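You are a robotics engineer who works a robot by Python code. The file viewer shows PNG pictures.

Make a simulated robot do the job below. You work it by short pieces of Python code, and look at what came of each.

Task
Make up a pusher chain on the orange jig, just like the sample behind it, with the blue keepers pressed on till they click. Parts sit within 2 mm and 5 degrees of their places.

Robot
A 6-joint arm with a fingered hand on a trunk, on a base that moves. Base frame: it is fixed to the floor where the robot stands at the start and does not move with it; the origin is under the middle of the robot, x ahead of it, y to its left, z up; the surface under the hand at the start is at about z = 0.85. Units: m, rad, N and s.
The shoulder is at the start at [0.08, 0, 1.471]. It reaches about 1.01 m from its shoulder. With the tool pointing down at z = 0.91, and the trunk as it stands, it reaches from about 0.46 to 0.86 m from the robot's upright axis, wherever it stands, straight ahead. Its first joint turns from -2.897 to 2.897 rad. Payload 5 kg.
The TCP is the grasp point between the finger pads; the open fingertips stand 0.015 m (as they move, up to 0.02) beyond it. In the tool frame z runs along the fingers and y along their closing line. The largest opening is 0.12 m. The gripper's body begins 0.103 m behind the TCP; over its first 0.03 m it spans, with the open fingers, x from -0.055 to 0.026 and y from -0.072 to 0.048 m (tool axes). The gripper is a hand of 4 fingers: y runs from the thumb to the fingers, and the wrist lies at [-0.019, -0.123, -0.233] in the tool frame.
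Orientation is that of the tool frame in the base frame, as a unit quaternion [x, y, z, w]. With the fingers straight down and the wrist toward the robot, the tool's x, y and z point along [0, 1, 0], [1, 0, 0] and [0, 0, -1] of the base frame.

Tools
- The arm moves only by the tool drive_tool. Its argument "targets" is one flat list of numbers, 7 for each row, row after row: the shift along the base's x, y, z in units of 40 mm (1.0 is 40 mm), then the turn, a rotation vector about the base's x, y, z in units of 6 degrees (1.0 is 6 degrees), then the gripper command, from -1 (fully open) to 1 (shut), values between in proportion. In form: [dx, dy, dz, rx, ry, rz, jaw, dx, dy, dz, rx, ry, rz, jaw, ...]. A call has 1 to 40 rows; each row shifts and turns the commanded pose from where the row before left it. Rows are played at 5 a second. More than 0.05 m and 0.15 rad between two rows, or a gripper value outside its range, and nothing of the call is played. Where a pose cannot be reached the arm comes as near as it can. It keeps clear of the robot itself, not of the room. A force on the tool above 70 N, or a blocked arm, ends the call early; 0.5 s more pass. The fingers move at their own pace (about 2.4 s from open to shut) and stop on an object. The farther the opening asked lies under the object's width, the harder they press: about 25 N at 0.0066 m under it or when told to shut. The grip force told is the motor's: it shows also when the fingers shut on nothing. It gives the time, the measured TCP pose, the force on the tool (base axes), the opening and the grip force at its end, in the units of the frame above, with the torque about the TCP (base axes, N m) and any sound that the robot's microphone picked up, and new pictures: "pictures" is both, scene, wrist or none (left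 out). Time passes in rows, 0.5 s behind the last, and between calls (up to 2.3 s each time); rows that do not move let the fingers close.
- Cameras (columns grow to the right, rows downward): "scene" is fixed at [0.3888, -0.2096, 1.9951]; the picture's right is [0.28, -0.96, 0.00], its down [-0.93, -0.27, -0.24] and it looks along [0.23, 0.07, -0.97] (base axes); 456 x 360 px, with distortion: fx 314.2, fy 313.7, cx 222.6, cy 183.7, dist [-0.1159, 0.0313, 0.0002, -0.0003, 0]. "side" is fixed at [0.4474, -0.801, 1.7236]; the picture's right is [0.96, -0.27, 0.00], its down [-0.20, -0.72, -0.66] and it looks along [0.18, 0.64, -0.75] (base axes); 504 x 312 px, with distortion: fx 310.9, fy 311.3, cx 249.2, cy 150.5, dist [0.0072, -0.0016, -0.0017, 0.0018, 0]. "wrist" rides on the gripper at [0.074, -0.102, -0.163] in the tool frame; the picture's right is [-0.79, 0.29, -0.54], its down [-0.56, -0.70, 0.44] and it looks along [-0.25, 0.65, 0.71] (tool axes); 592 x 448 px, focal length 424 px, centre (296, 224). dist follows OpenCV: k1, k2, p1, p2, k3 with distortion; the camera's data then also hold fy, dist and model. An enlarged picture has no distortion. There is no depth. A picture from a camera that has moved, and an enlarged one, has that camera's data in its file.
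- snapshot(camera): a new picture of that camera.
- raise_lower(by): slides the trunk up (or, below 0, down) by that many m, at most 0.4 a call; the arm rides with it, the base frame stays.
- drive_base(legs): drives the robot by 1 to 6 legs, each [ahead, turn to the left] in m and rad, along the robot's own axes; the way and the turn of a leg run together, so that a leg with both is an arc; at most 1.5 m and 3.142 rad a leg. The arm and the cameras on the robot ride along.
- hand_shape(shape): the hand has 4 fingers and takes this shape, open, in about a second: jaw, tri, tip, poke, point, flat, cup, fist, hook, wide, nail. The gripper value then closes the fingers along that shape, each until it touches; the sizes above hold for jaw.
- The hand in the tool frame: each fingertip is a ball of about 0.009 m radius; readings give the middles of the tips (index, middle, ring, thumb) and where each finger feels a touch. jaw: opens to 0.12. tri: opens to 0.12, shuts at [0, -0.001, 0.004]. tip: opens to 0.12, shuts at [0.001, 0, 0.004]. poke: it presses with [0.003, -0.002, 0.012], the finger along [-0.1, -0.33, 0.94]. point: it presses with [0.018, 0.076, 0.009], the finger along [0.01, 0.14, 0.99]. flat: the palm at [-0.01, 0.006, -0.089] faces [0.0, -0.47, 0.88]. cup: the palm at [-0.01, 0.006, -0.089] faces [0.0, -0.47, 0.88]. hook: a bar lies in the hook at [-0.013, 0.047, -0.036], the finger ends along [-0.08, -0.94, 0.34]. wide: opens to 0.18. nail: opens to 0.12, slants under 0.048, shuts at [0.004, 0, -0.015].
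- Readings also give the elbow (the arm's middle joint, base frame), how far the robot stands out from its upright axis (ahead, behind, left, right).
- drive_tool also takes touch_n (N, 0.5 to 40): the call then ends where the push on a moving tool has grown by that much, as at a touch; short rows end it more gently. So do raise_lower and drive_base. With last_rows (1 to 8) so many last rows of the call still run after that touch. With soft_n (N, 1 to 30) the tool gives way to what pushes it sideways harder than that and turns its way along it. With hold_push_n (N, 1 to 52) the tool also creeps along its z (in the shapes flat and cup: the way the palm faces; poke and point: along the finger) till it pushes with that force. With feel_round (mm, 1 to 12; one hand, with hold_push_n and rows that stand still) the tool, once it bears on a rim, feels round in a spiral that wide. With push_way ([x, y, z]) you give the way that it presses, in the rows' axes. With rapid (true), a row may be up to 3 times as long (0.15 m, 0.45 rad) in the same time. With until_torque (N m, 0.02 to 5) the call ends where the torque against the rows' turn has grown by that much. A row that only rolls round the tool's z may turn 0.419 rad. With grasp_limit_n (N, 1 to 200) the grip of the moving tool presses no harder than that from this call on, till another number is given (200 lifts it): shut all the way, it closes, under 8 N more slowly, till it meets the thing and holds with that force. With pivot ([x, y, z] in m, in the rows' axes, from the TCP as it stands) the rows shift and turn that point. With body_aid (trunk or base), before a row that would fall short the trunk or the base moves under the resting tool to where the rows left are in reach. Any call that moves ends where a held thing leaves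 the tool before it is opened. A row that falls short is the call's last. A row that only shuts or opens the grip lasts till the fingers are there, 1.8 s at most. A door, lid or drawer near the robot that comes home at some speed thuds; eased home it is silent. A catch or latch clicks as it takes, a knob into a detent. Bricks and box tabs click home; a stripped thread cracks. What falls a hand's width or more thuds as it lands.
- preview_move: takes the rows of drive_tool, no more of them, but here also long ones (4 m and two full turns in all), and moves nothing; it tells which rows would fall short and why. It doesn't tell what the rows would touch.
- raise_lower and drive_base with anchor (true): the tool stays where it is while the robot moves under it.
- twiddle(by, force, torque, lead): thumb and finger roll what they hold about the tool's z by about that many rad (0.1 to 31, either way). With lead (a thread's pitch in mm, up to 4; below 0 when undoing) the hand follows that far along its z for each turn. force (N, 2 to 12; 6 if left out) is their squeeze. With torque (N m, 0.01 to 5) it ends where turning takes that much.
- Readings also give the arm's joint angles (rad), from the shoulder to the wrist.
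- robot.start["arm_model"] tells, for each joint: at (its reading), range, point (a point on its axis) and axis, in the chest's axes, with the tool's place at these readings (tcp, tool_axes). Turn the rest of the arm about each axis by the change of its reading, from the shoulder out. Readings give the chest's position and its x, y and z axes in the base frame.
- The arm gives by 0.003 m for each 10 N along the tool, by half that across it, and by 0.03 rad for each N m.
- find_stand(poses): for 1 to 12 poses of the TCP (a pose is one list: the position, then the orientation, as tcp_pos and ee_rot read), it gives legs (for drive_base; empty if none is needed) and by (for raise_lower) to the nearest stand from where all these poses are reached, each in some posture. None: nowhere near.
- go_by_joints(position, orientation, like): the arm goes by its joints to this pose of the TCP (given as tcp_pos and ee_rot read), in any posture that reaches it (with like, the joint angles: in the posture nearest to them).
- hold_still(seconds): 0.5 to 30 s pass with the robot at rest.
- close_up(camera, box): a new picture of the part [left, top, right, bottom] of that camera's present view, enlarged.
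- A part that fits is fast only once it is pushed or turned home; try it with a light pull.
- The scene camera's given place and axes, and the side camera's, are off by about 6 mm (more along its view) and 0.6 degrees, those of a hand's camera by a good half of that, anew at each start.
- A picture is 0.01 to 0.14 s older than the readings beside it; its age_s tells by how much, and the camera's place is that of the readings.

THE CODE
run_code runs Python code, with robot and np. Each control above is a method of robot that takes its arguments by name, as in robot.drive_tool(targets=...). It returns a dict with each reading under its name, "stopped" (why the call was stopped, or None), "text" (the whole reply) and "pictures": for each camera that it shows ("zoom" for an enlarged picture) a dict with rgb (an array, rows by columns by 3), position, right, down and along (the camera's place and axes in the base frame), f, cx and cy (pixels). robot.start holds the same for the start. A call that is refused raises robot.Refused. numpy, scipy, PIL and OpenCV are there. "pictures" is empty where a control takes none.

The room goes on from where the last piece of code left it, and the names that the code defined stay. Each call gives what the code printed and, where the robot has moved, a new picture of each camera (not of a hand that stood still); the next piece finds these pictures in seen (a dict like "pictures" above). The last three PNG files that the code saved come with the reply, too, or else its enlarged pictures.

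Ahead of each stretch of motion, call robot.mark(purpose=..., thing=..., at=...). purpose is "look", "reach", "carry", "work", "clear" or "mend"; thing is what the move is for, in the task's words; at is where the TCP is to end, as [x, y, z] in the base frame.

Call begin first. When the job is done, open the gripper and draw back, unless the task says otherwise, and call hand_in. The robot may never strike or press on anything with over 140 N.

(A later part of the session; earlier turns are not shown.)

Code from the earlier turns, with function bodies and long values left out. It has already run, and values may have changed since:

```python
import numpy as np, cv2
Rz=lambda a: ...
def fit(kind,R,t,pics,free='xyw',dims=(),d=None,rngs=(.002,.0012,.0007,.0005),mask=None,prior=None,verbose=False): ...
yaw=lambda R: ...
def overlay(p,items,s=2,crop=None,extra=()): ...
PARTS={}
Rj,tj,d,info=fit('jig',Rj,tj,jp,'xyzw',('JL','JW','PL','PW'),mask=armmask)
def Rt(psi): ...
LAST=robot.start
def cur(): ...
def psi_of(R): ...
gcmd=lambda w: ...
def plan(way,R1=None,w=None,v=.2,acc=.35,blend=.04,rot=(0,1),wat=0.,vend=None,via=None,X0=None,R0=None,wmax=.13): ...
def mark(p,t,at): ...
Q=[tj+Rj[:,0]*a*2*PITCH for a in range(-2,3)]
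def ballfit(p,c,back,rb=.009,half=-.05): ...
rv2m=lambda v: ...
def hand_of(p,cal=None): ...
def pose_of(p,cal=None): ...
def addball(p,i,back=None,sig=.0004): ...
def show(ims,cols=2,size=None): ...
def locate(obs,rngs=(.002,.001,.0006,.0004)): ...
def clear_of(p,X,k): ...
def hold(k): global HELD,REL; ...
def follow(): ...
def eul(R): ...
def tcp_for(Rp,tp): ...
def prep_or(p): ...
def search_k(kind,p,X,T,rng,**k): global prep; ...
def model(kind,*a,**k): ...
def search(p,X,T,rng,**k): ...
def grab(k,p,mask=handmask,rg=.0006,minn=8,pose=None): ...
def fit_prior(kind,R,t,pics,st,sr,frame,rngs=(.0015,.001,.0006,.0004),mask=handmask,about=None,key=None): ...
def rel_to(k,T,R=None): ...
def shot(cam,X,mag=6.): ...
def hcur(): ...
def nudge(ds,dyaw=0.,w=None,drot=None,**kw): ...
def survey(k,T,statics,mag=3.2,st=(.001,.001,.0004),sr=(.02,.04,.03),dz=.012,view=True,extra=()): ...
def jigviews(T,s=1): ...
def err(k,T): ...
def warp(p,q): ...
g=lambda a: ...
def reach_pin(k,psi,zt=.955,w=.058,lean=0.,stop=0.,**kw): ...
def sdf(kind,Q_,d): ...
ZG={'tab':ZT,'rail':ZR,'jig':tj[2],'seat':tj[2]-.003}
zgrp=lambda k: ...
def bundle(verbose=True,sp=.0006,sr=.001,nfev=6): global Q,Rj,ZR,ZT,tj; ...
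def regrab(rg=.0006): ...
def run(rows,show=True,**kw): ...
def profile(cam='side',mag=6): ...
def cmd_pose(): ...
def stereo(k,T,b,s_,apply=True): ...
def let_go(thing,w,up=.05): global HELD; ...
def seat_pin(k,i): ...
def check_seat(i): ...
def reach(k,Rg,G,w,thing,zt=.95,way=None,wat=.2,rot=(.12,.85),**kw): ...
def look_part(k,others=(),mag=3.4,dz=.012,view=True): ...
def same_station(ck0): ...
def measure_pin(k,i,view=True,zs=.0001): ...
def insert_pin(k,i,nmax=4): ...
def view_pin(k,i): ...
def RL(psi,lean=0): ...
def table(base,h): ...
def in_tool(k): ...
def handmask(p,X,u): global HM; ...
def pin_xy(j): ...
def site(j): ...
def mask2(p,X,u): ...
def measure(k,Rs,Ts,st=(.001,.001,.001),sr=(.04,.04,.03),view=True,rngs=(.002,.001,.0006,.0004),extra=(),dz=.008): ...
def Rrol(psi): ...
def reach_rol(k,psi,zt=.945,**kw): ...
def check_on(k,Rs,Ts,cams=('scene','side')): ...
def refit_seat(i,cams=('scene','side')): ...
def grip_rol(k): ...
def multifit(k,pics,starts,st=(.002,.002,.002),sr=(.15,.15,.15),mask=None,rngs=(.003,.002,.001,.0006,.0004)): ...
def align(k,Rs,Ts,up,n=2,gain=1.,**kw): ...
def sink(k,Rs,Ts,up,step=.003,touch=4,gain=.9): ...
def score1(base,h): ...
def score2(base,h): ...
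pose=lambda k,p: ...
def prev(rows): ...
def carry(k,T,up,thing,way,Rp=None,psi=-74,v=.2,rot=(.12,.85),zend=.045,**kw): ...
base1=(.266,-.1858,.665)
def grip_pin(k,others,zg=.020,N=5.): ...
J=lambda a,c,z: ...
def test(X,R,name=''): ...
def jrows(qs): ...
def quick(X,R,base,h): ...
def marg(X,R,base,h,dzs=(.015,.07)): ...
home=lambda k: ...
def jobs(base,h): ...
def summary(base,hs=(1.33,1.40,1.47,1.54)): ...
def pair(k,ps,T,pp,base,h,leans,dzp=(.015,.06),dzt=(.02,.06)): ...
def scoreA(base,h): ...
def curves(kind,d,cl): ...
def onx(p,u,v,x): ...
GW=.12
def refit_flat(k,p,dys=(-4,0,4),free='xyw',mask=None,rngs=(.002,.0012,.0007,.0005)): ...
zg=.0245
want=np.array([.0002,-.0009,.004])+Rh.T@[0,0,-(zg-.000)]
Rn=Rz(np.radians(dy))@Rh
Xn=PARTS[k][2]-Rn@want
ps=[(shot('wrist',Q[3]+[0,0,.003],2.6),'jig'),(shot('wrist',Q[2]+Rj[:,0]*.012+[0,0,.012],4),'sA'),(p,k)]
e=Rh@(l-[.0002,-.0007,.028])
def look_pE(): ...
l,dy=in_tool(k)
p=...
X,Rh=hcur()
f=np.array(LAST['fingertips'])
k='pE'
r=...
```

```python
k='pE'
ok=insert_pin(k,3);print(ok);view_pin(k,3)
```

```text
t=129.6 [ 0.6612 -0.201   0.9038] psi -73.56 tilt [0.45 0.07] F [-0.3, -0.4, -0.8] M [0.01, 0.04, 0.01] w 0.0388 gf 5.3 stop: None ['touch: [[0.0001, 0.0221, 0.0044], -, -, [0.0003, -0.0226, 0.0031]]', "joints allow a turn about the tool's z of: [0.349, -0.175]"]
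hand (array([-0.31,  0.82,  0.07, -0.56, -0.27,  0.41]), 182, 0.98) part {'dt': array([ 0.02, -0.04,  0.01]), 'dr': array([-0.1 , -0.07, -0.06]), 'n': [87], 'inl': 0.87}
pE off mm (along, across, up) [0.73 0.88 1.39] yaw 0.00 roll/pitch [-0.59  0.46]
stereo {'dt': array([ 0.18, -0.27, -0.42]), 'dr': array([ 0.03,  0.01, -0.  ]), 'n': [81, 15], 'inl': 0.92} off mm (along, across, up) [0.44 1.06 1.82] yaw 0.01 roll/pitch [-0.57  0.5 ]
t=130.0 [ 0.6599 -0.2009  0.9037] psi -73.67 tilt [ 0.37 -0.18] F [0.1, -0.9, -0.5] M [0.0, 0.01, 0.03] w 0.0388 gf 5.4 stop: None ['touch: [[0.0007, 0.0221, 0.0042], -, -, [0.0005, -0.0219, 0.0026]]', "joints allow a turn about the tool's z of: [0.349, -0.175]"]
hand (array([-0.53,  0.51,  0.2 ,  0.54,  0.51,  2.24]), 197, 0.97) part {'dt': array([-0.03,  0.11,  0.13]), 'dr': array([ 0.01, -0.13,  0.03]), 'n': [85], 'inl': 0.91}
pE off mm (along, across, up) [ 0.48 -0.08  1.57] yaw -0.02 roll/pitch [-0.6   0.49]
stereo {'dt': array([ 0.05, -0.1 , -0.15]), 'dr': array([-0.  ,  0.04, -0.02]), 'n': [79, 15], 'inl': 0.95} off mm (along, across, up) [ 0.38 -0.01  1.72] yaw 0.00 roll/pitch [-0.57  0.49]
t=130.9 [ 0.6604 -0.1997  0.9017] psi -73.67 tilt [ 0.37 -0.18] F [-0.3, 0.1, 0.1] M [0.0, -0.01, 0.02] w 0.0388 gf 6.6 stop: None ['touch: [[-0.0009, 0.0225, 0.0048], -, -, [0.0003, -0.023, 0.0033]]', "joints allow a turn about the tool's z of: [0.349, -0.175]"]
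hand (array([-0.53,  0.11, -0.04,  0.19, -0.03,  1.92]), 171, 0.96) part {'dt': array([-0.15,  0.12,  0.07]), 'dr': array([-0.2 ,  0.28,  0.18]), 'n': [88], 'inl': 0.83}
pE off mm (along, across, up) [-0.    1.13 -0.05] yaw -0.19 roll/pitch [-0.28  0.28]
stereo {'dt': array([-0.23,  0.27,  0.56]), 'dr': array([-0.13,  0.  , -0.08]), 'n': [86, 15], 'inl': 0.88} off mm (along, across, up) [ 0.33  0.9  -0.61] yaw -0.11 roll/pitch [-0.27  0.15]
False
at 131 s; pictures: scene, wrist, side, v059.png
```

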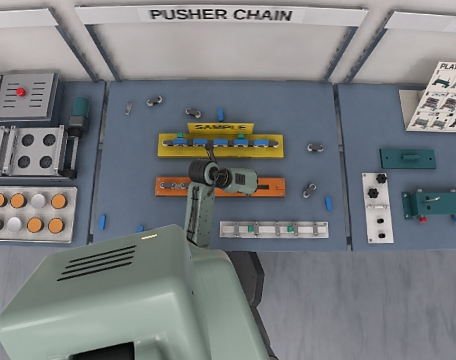

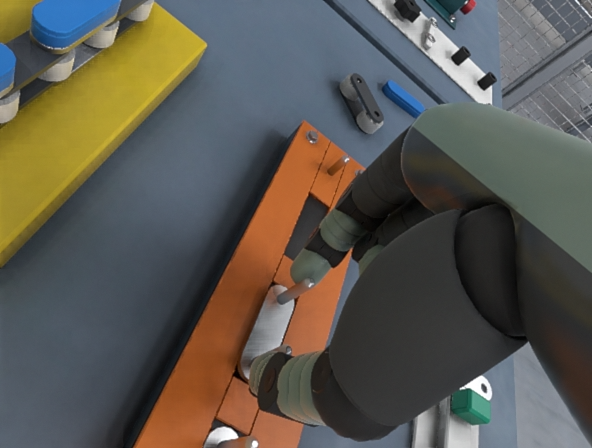

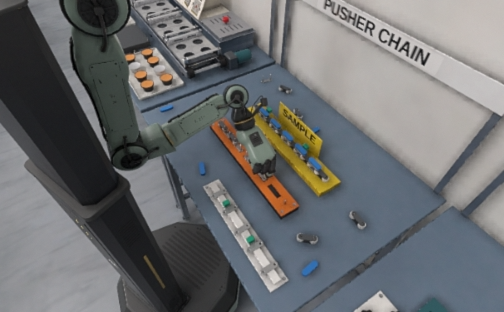

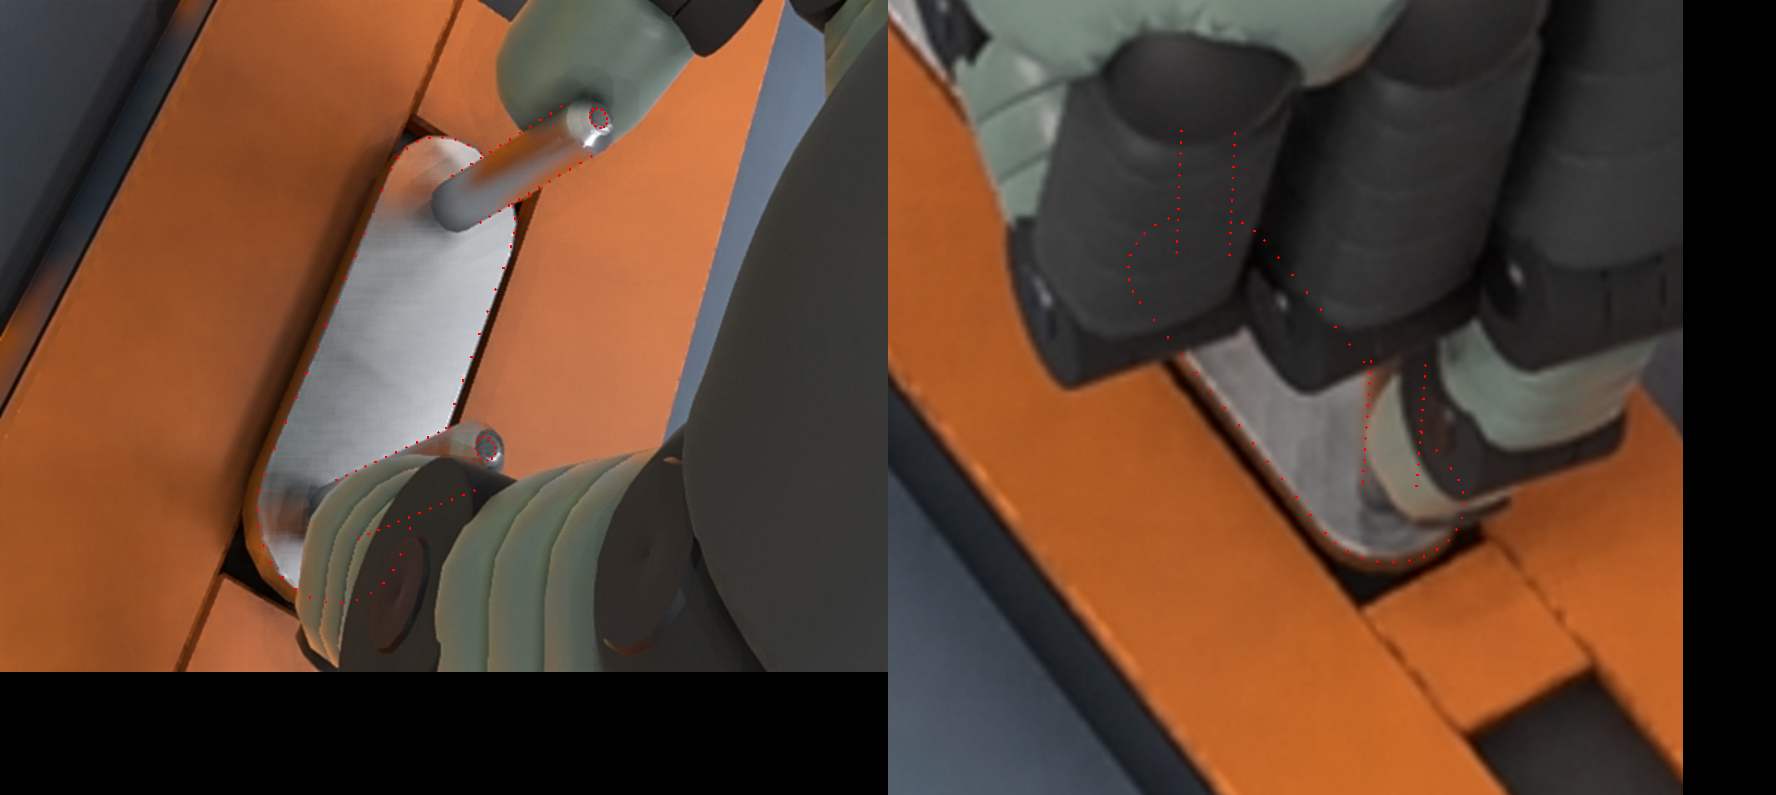

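```python
k='pE'
nudge([Rj@[-.0002,-.0010,0],[0,0,-.0012],[0,0,-.0012]],touch_n=4)
measure_pin(k,3,zs=.0003)
```

```text
t=131.9 [ 0.6577 -0.2013  0.8989] psi -73.67 tilt [ 0.37 -0.18] F [-1.2, 0.1, 2.8] M [-0.01, -0.04, -0.05] w 0.0387 gf 5.5 stop: None ['touch: [[-0.0009, 0.0216, 0.0045], -, -, [-0.0006, -0.022, 0.0029]]', "joints allow a turn about the tool's z of: [0.349, 0.0]"]
hand (array([0.13, 0.68, 0.39, 0.44, 0.55, 1.11]), 215, 0.89) part {'dt': array([ 0.09, -0.06, -0.01]), 'dr': array([0.31, 0.4 , 0.51]), 'n': [54], 'inl': 0.57}
pE off mm (along, across, up) [ 0.42 -1.56 -3.91] yaw -0.61 roll/pitch [0.12 0.4 ]
stereo {'dt': array([ 0.45, -0.7 , -1.08]), 'dr': array([0.38, 0.29, 0.63]), 'n': [46, 12], 'inl': 0.57} off mm (along, across, up) [-0.47 -0.96 -2.82] yaw -1.24 roll/pitch [0.4  0.79]
at 132 s; pictures: scene, wrist, side, v060.png
```

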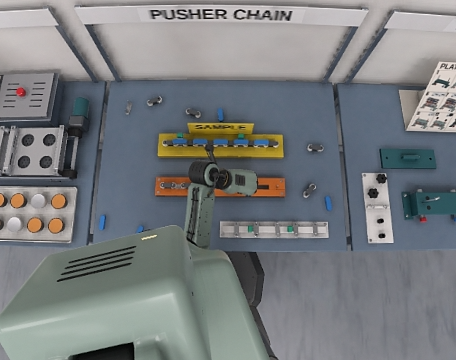

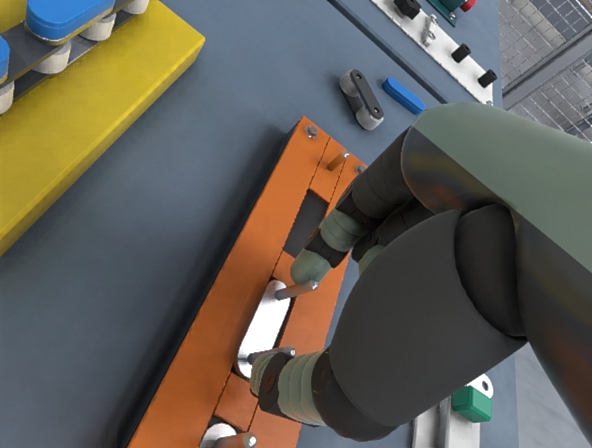

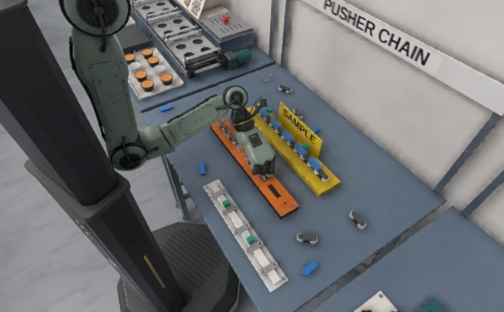

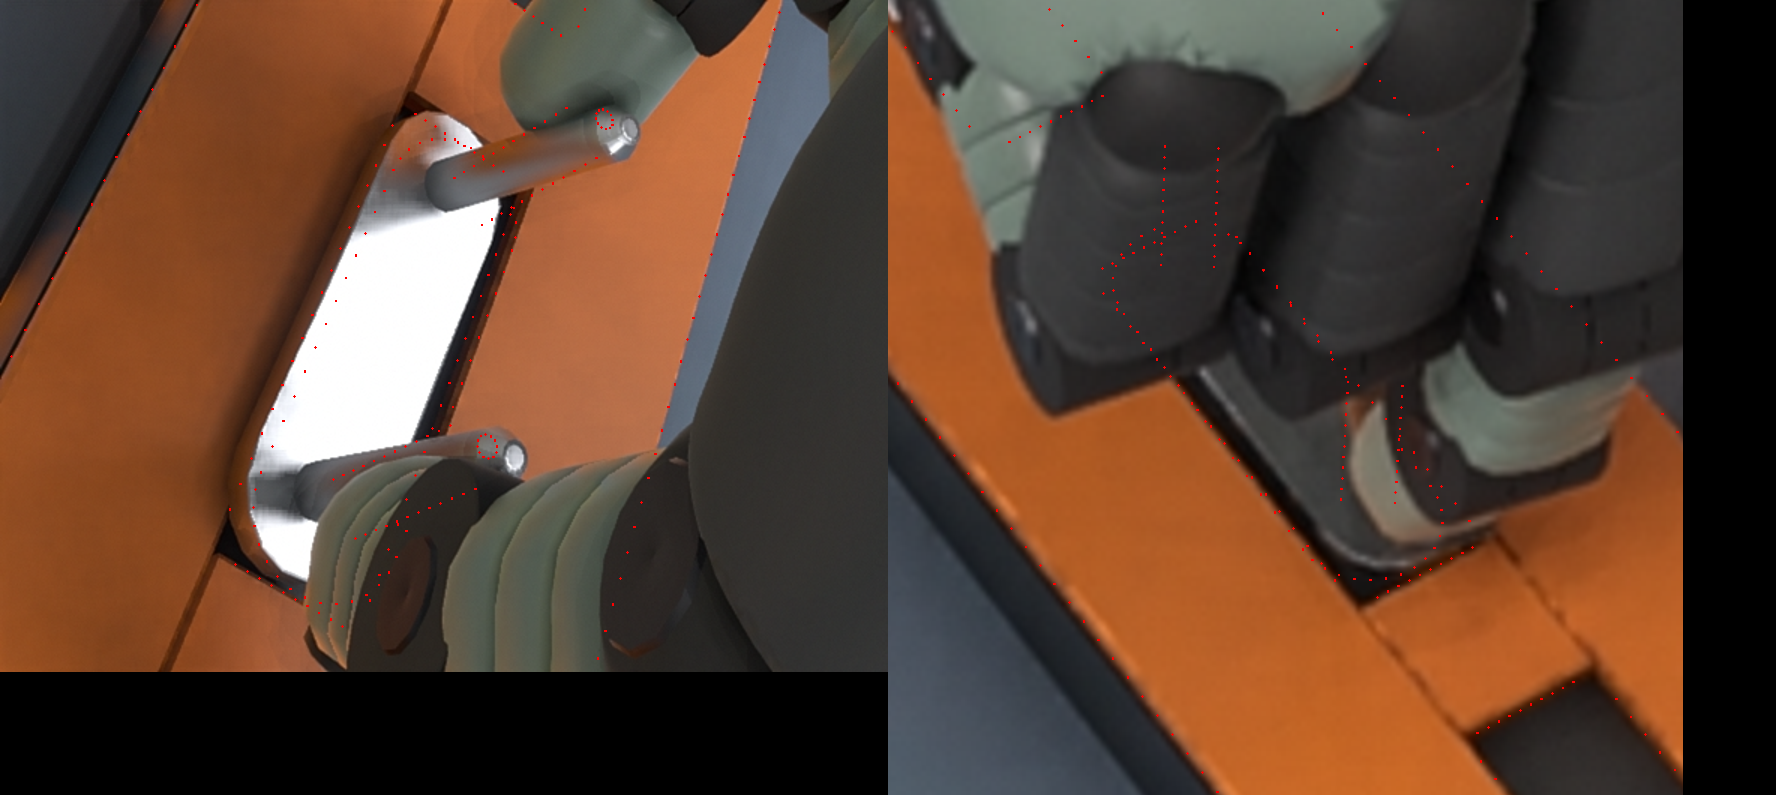

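```python
k='pE'
def tiltfit(k,i,rolls=(-14,-8,0,8,14)):
    kind,R0_,t0=PARTS[k];X,Rh=hcur();b=shot('wrist',t0+[0,0,.012],3.2);s_=shot('side',Q[i]);out=[]
    c=X+Rh@[0,0,.004]
    for ro in rolls:
        dR=rv2m(Rj[:,0]*np.radians(ro));R,t,info=fit_prior(kind,dR@R0_,c+dR@(t0-c),[b],(.001,.001,.001),(.02,.1,.03),Rh,about=c,rngs=(.003,.002,.001,.0006,.0004))
        out.append((info['inl']*sum(info['n']),R,t))
    _,R,t=max(out,key=lambda a:a[0]);print([round(o[0]) for o in out]);PARTS[k][1:]=R,t;hold(k);print(rel_to(k,Q[i]),in_tool(k))
    for nm,l in (('edge A',[0,.0085,0]),('edge B',[0,-.0085,0])): print(nm,np.round((t+R@l-Q[i])@Rj*1e3,2))
    show([overlay(b,[PARTS[k]],1.5),overlay(s_,[PARTS[k]],5,(Q[i],.045))])
tiltfit(k,3)
```

```text
[20, 39, 85, 85, 85]
off mm (along, across, up) [ 0.97  1.91 -2.37] yaw -0.79 roll/pitch [10.99 -0.27] (array([ 0.0031, -0.0001,  0.0278]), np.float64(-0.8221577142761447))
edge A [ 1.08 10.25 -0.75]
edge B [ 0.86 -6.43 -3.99]
at 132 s; pictures: v061.png
```

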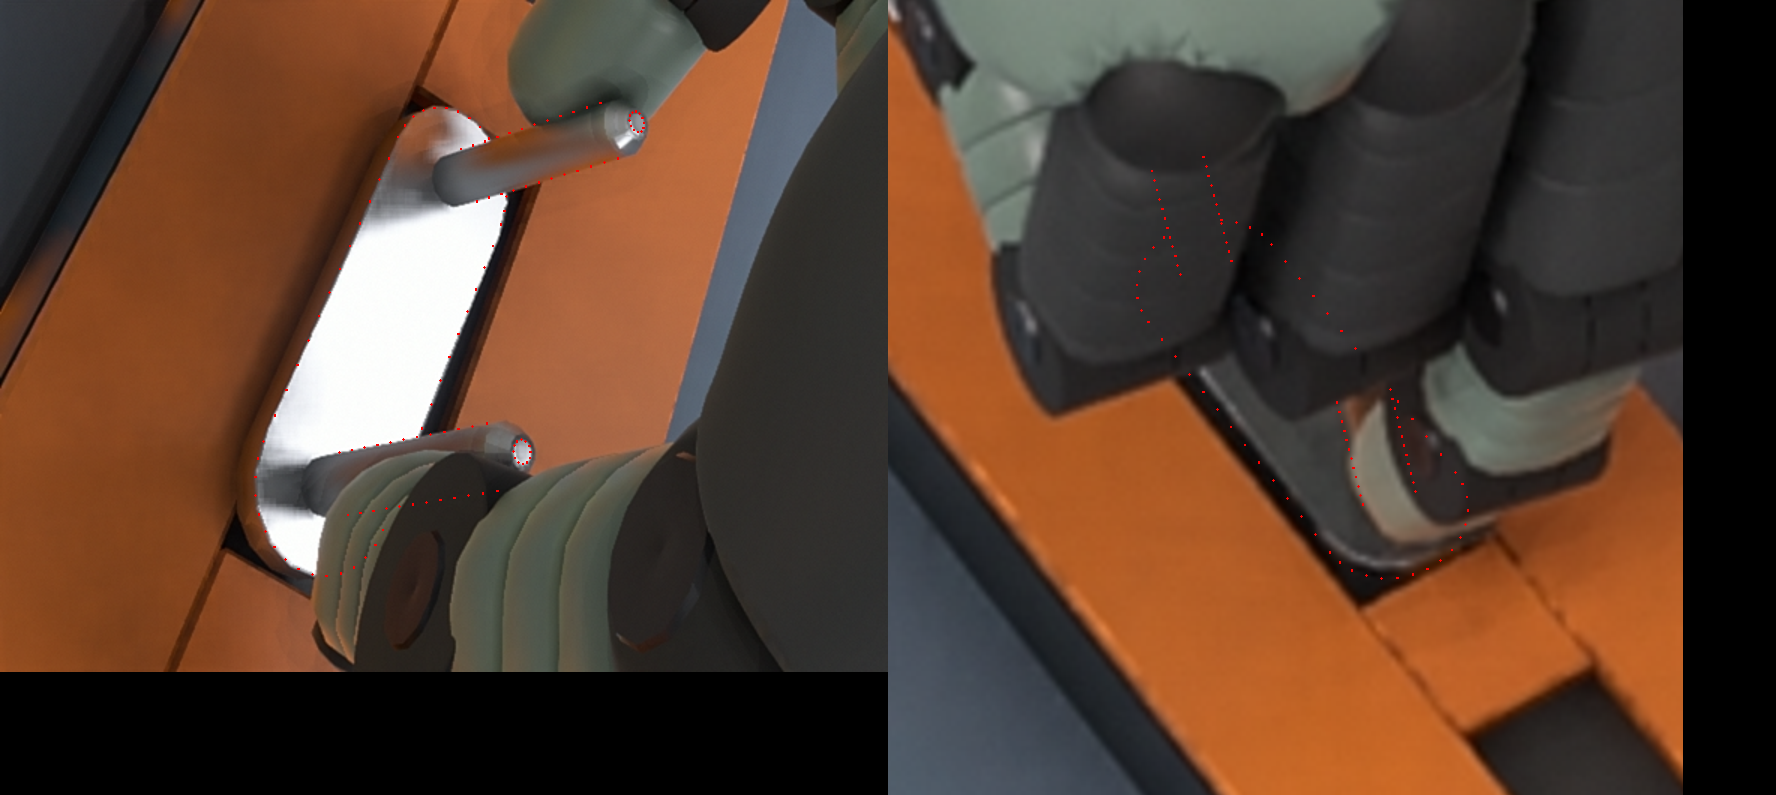

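```python
k='pE'
nudge([[0,0,.0011],[0,0,.0011]])
follow();print(locate([(shot('wrist',X_,m_),kk) for kk,X_,m_ in jigviews(Q[3])],(.003,.0015,.0008,.0005)));follow()
tiltfit(k,3,(-11,-7,-3,0))
```

```text
t=132.8 [ 0.658  -0.1997  0.9007] psi -73.67 tilt [ 0.37 -0.18] F [-1.0, 0.2, -0.6] M [0.01, 0.02, -0.05] w 0.0392 gf 3.0 stop: None ['touch: [[-0.0022, 0.0211, 0.0046], -, -, [-0.0008, -0.0227, 0.0039]]', "joints allow a turn about the tool's z of: [0.349, -0.175]"]
(array([-0.01,  0.49,  0.51,  0.35,  0.41,  1.84]), 151, 0.94)
[87, 87, 85, 85]
off mm (along, across, up) [ 0.36  1.12 -1.57] yaw -1.14 roll/pitch [ 6.47 -1.02] (array([ 0.0013, -0.0001,  0.0288]), np.float64(-1.1660465805560278))
edge A [ 0.52  9.57 -0.61]
edge B [ 0.21 -7.32 -2.52]
at 133 s; pictures: scene, wrist, side, v062.png
```

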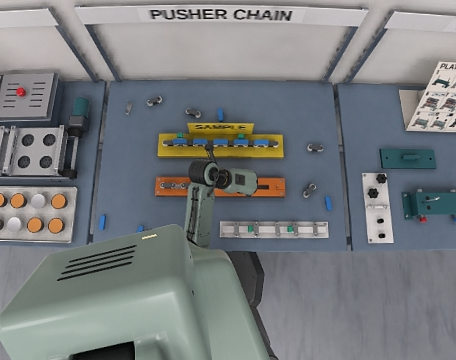

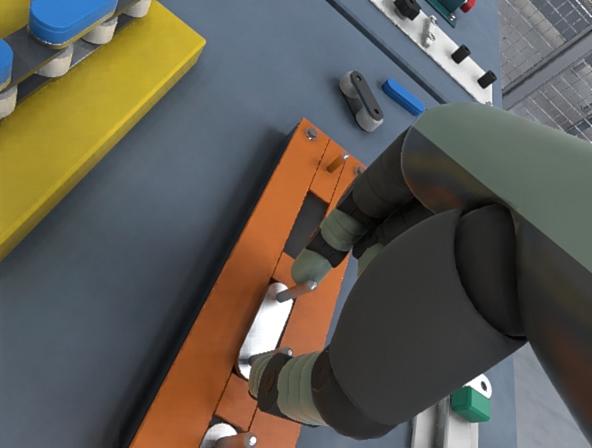

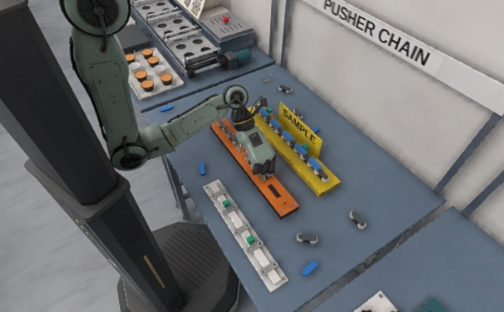

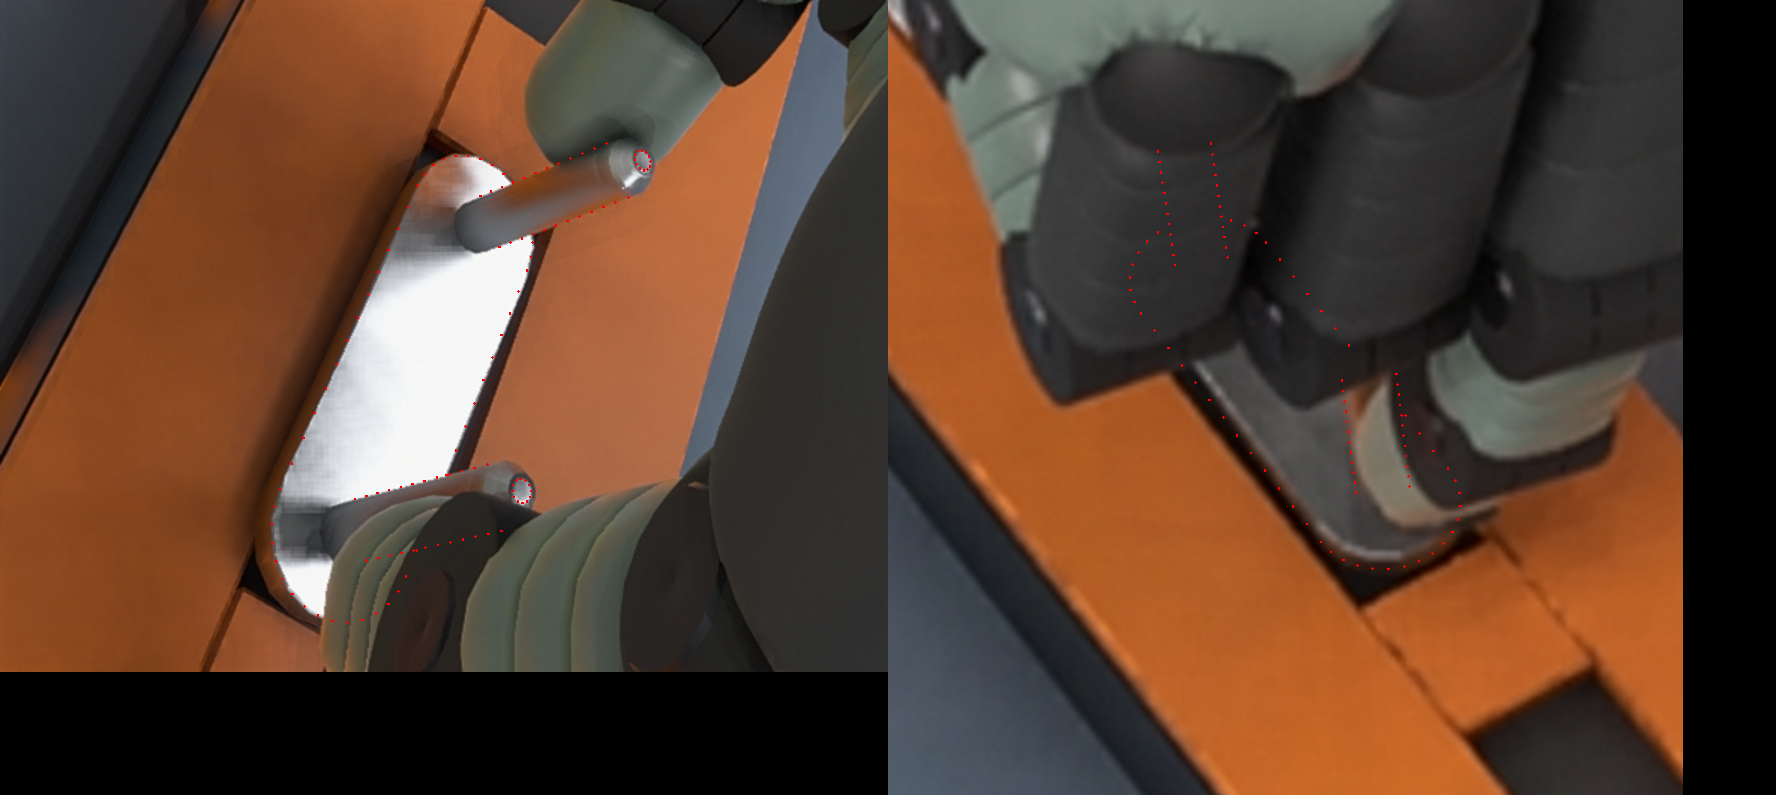

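```python
k='pE'
nudge([Rj@[0,-.0009,.0005],Rj@[0,-.0007,0]],1.0)
follow();print(locate([(shot('wrist',X_,m_),kk) for kk,X_,m_ in jigviews(Q[3])],(.003,.0015,.0008,.0005)));follow()
tiltfit(k,3,(-6,-3,0,3))
```

```text
t=133.5 [ 0.6558 -0.2015  0.901 ] psi -72.75 tilt [ 0.47 -0.04] F [-0.8, -0.9, 0.2] M [0.0, -0.01, 0.02] w 0.0393 gf 3.2 stop: None ['touch: [[-0.0013, 0.0207, 0.0057], -, -, [-0.0006, -0.0232, 0.0034]]', "joints allow a turn about the tool's z of: [0.349, 0.0]"]
(array([0.67, 0.74, 0.69, 0.12, 0.1 , 1.44]), 182, 0.95)
[82, 82, 82, 82]
off mm (along, across, up) [ 0.28 -0.98 -0.9 ] yaw -0.02 roll/pitch [ 6.34 -1.17] (array([0.0012, 0.    , 0.029 ]), np.float64(-0.9462091944770918))
edge A [0.26 7.47 0.04]
edge B [ 0.29 -9.42 -1.84]
at 134 s; pictures: scene, wrist, side, v063.png
```

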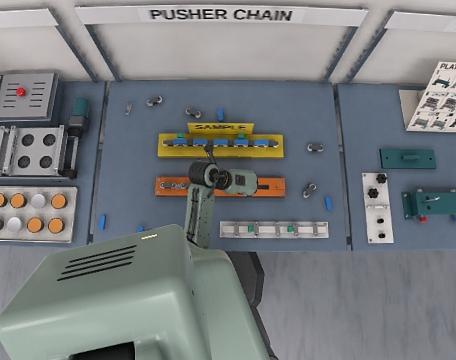

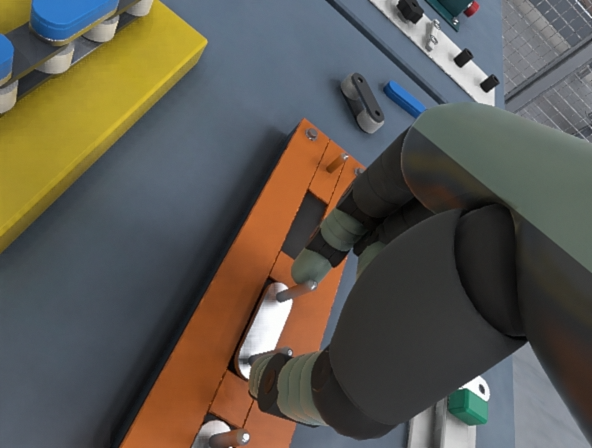

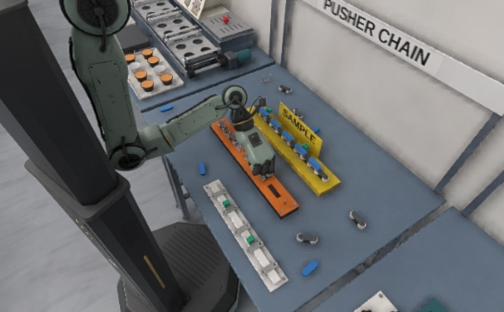

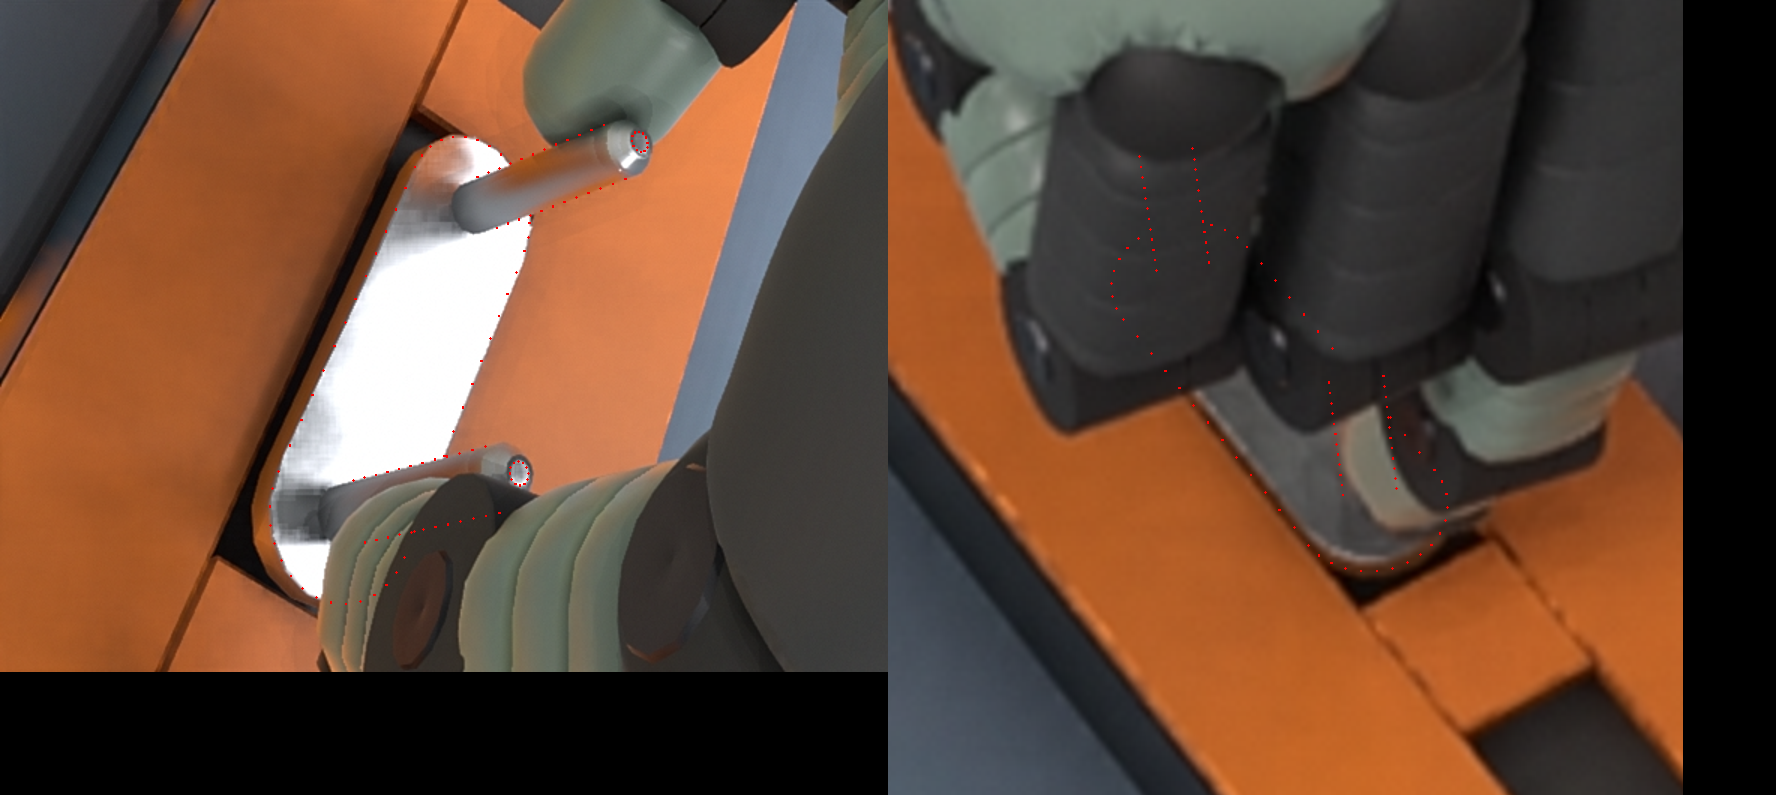

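```python
k='pE'
mark('clear','pin link',cur()[0]+[0,0,.03])
run([np.r_[Rj@[0,.0006,-.0014]/.04,0,0,0,1],np.r_[0,0,0,0,0,0,gcmd(.049)]]);HELD=None
print(GW)
print(locate([(shot('wrist',X_,m_),kk) for kk,X_,m_ in jigviews(Q[3])],(.003,.0015,.0008,.0005)))
PARTS[k][1:]=Rj.copy(),np.r_[Q[3][:2],ZG['seat']]
b=shot('wrist',Q[3]+[0,0,.01],3.2);s_=shot('side',Q[3])
R,t,info=fit_prior(*PARTS[k],[b],(.001,.001,.0005),(.1,.05,.03),Rj,rngs=(.002,.001,.0006,.0004));PARTS[k][1:]=R,t;print(info,rel_to(k,Q[3]))
show([overlay(b,[PARTS[k]],1.5),overlay(s_,[PARTS[k]],5,(Q[3],.045))])
```

```text
t=135.2 [ 0.6573 -0.1992  0.9   ] psi -72.75 tilt [ 0.47 -0.04] F [0.4, 0.0, -0.9] M [0.01, 0.01, 0.02] w 0.0479 gf 0.1 stop: None ["joints allow a turn about the tool's z of: [0.349, 0.0]"]
0.049
(array([-0.79,  0.01,  0.38, -0.11,  0.07,  0.51]), 171, 0.91)
{'dt': array([-0.48,  0.18,  0.53]), 'dr': array([ 0.02,  0.01, -1.09]), 'n': [96], 'inl': 0.93} off mm (along, across, up) [-0.48  0.18 -2.53] yaw -1.09 roll/pitch [0.02 0.01]
at 135 s; pictures: scene, wrist, side, v064.png
```

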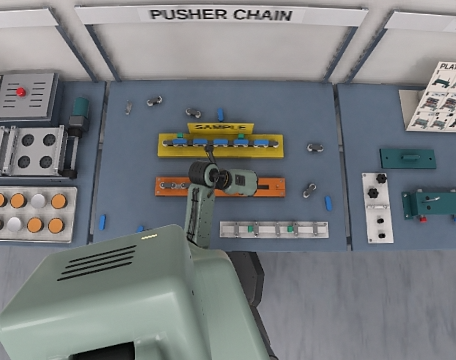

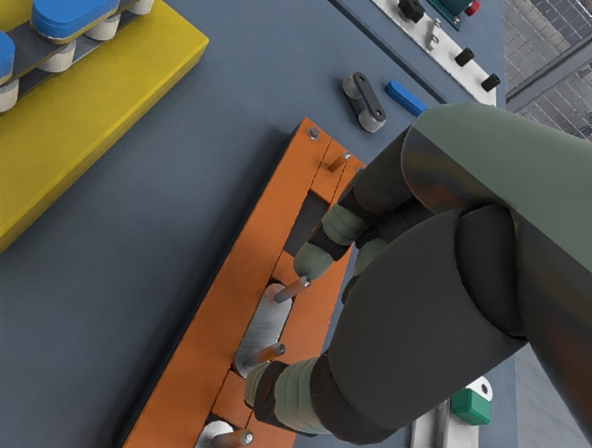

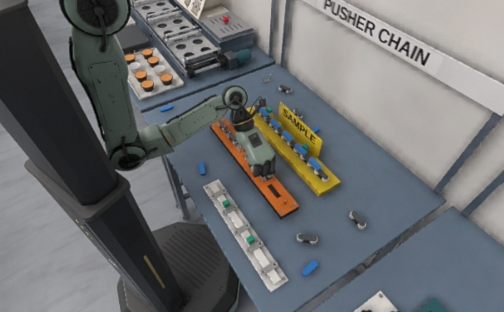

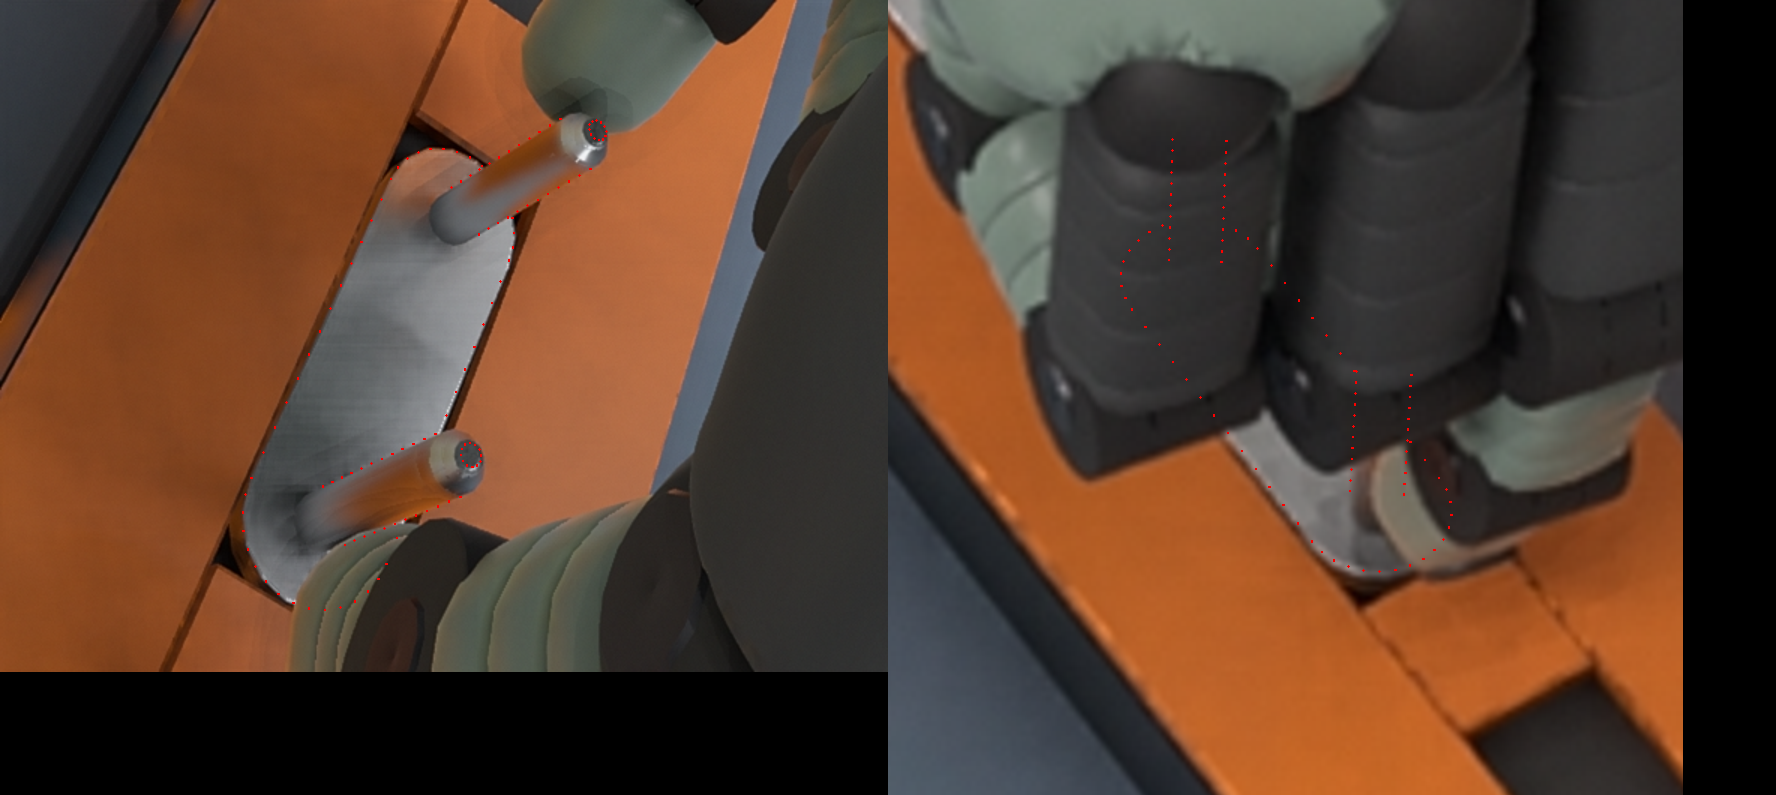

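```python
seat_pin('pE',3)
k='pD';t=PARTS[k][2];ps=[shot('scene',t),shot('side',t)]
refit_flat(k,ps,dys=(-5,0,5),mask=lambda p,X,u:np.ones(len(X),bool))
_,R,t=PARTS[k];print(t,yaw(R))
show([overlay(p,[PARTS[k]],5,(t+[0,0,.01],.05)) for p in ps])
print('marg',marg(t,RL(6),base1,1.47),marg(Q[4],RL(-74),base1,1.47,(.025,.045)))
Rg=Rt(yaw(R));zg=.0245;G=t+[0,0,zg+.018]-Rg@[.0002,-.0007,.004]
X0,R0_=cmd_pose()
rows=plan([X0+[.002,0,.045],J(0,.075,.985),np.r_[G[:2]+[-.01,-.03],.975],np.r_[G[:2],.93],G],Rg,.056,rot=(.3,.85),vend=(.015,.06),wat=.2,X0=X0,R0=R0_,v=.25);prev(rows)
```

```text
scores [148, 148, 148, 148, 148] moved [0.03 0.   0.  ] -0.12
[0.8472 0.3276 0.8505] 5.838706716337555
marg 0.40726671071091736 0.07854388168323675
21 rows; would fall short: row 5, 6 (row 5: joint 5 at its end (1 is at the shoulder); short by 0.045 m and 0.0 rad; another posture of the arm reaches the last pose; with body_aid the robot looks for a place from which the rows are in reach)
fingertips at the last pose, as now bent (base frame): [[0.881, 0.33, 0.892], [0.844, 0.314, 0.954], [0.843, 0.293, 0.963], [0.813, 0.323, 0.893]]
Traceback (most recent call last):
  File "code102", line 10, in <module>
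    rows=plan([X0+[.002,0,.045],J(0,.075,.985),np.r_[G[:2]+[-.01,-.03],.975],np.r_[G[:2],.93],G],Rg,.056,rot=(.3,.85),vend=(.015,.06),wat=.2,X0=X0,R0=R0_,v=.25);prev(rows)
                                                                                                                                                                 ~~~~^^^^^^
  File "code66", line 6, in prev
    if not ok: raise RuntimeError('not in reach')
               ^^^^^^^^^^^^^^^^^^^^^^^^^^^^^^^^^^
RuntimeError: not in reach
at 135 s; pictures: scene, wrist, side, v065.png
```

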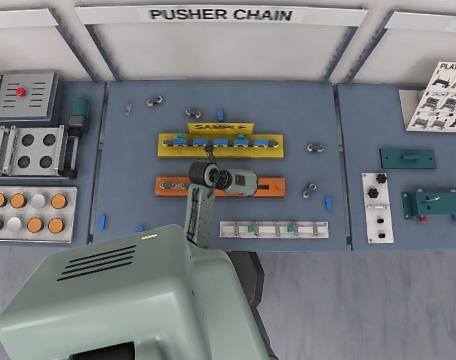

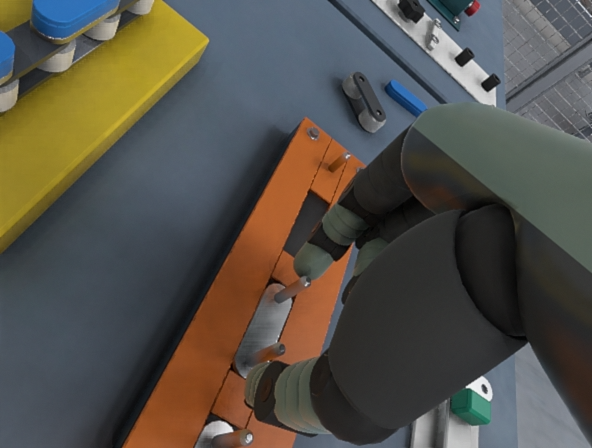

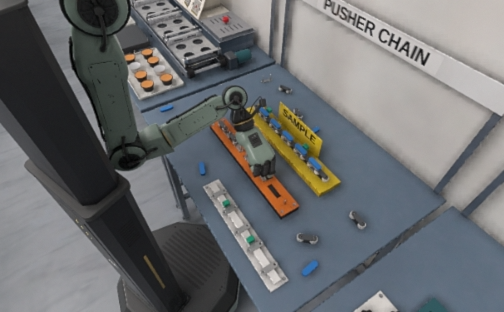

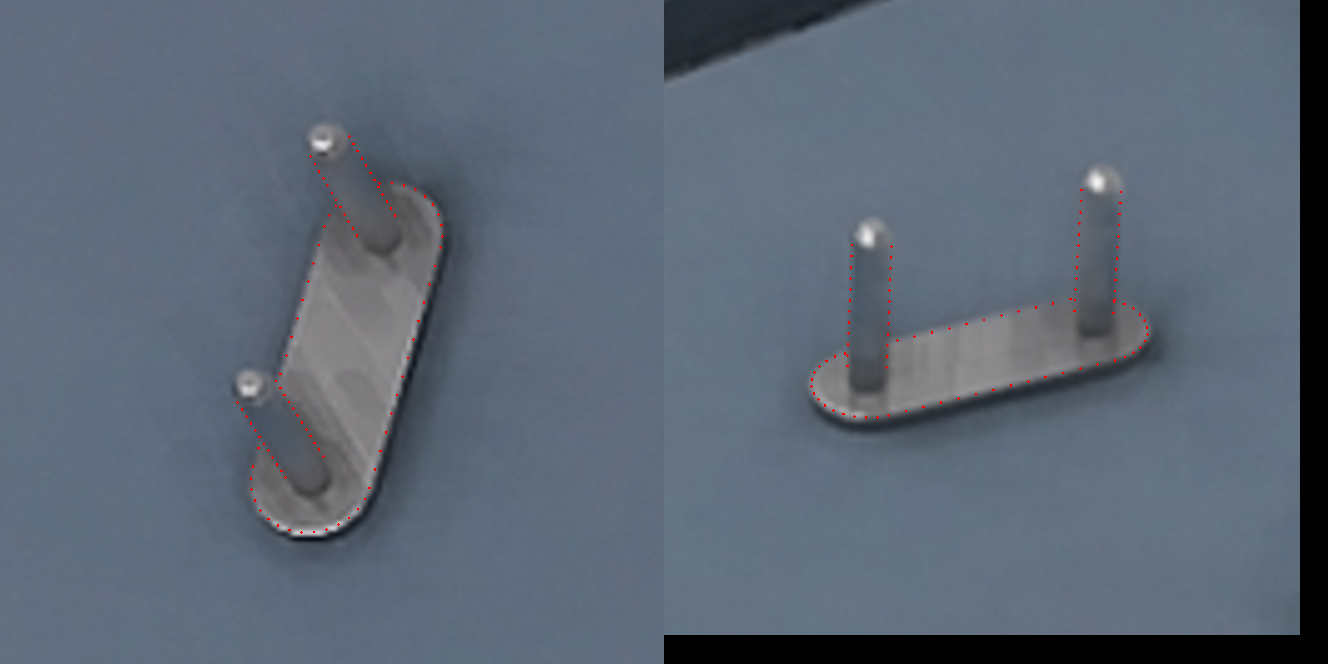

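```python
print(base1)
def along_rows(rows,X0=None,R0_=None,base=None,h=None,pr=True):
    if X0 is None: X0,R0_=cmd_pose()
    base=(*LAST['chest position'][:2],LAST['robot x, y, heading'][2]) if base is None else base;h=LAST['chest position'][2] if h is None else h
    X,R=X0.copy(),R0_.copy();out=[]
    for w in rows:
        X=X+w[:3]*.04;R=rv2m(w[3:6]*np.radians(6))@R;m=quick(X,R,base,h);out.append(m[0])
        if pr: print(np.round(X,3),np.round((X-tj)@Rj*1e3),'psi %.0f'%psi_of(R),'m %.2f'%m[0],np.round(m[1],2) if len(m)>1 else '')
    return min(out)
rows=plan([X0+[.002,0,.035],J(.06,.10,.96),J(-.08,.17,.995),np.r_[G[:2]+[-.01,-.03],.975],np.r_[G[:2],.93],G],Rg,.056,rot=(.15,.8),vend=(.015,.06),wat=.2,X0=X0,R0=R0_,v=.25)
along_rows(rows);prev(rows)
```

```text
(0.266, -0.1858, 0.665)
[ 0.657 -0.2    0.908] [77. -1. 34.] psi -73 m 0.02 1.07
[ 0.663 -0.197  0.927] [76.  5. 54.] psi -73 m 0.04 1.06
[ 0.69  -0.184  0.944] [71. 35. 70.] psi -73 m 0.12 1.06
[ 0.731 -0.162  0.955] [61. 80. 82.] psi -72 m 0.09 1.06
[ 0.755 -0.122  0.967] [ 30. 115.  94.] psi -65 m 0.09 1.07
[ 0.763 -0.081  0.977] [ -7. 134. 103.] psi -58 m 0.09 1.07
[ 0.769 -0.045  0.985] [-40. 150. 111.] psi -51 m 0.11 1.07
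[ 0.775 -0.011  0.991] [-70. 165. 118.] psi -43 m 0.14 1.07
[0.782 0.021 0.993] [-100.  181.  119.] psi -36 m 0.18 1.07
[0.788 0.053 0.991] [-129.  196.  118.] psi -29 m 0.23 1.08
[0.795 0.086 0.989] [-159.  212.  116.] psi -21 m 0.24 1.08
[0.802 0.121 0.987] [-190.  228.  113.] psi -14 m 0.25 1.08
[0.81  0.159 0.984] [-224.  246.  111.] psi -6 m 0.27 1.09
[0.819 0.204 0.981] [-264.  268.  108.] psi 1 m 0.29 1.1
[0.829 0.252 0.978] [-308.  291.  104.] psi 6 m 0.33 1.11
[0.839 0.297 0.967] [-349.  313.   93.] psi 6 m 0.37 1.13
[0.845 0.32  0.939] [-369.  326.   66.] psi 6 m 0.40 1.14
[0.848 0.327 0.917] [-374.  330.   43.] psi 6 m 0.41 1.14
[0.848 0.327 0.904] [-375.  331.   31.] psi 6 m 0.41 1.14
[0.848 0.327 0.897] [-375.  331.   23.] psi 6 m 0.41 1.14
20 rows; every row is in reach
at 135 s; pictures: scene, wrist, side
```

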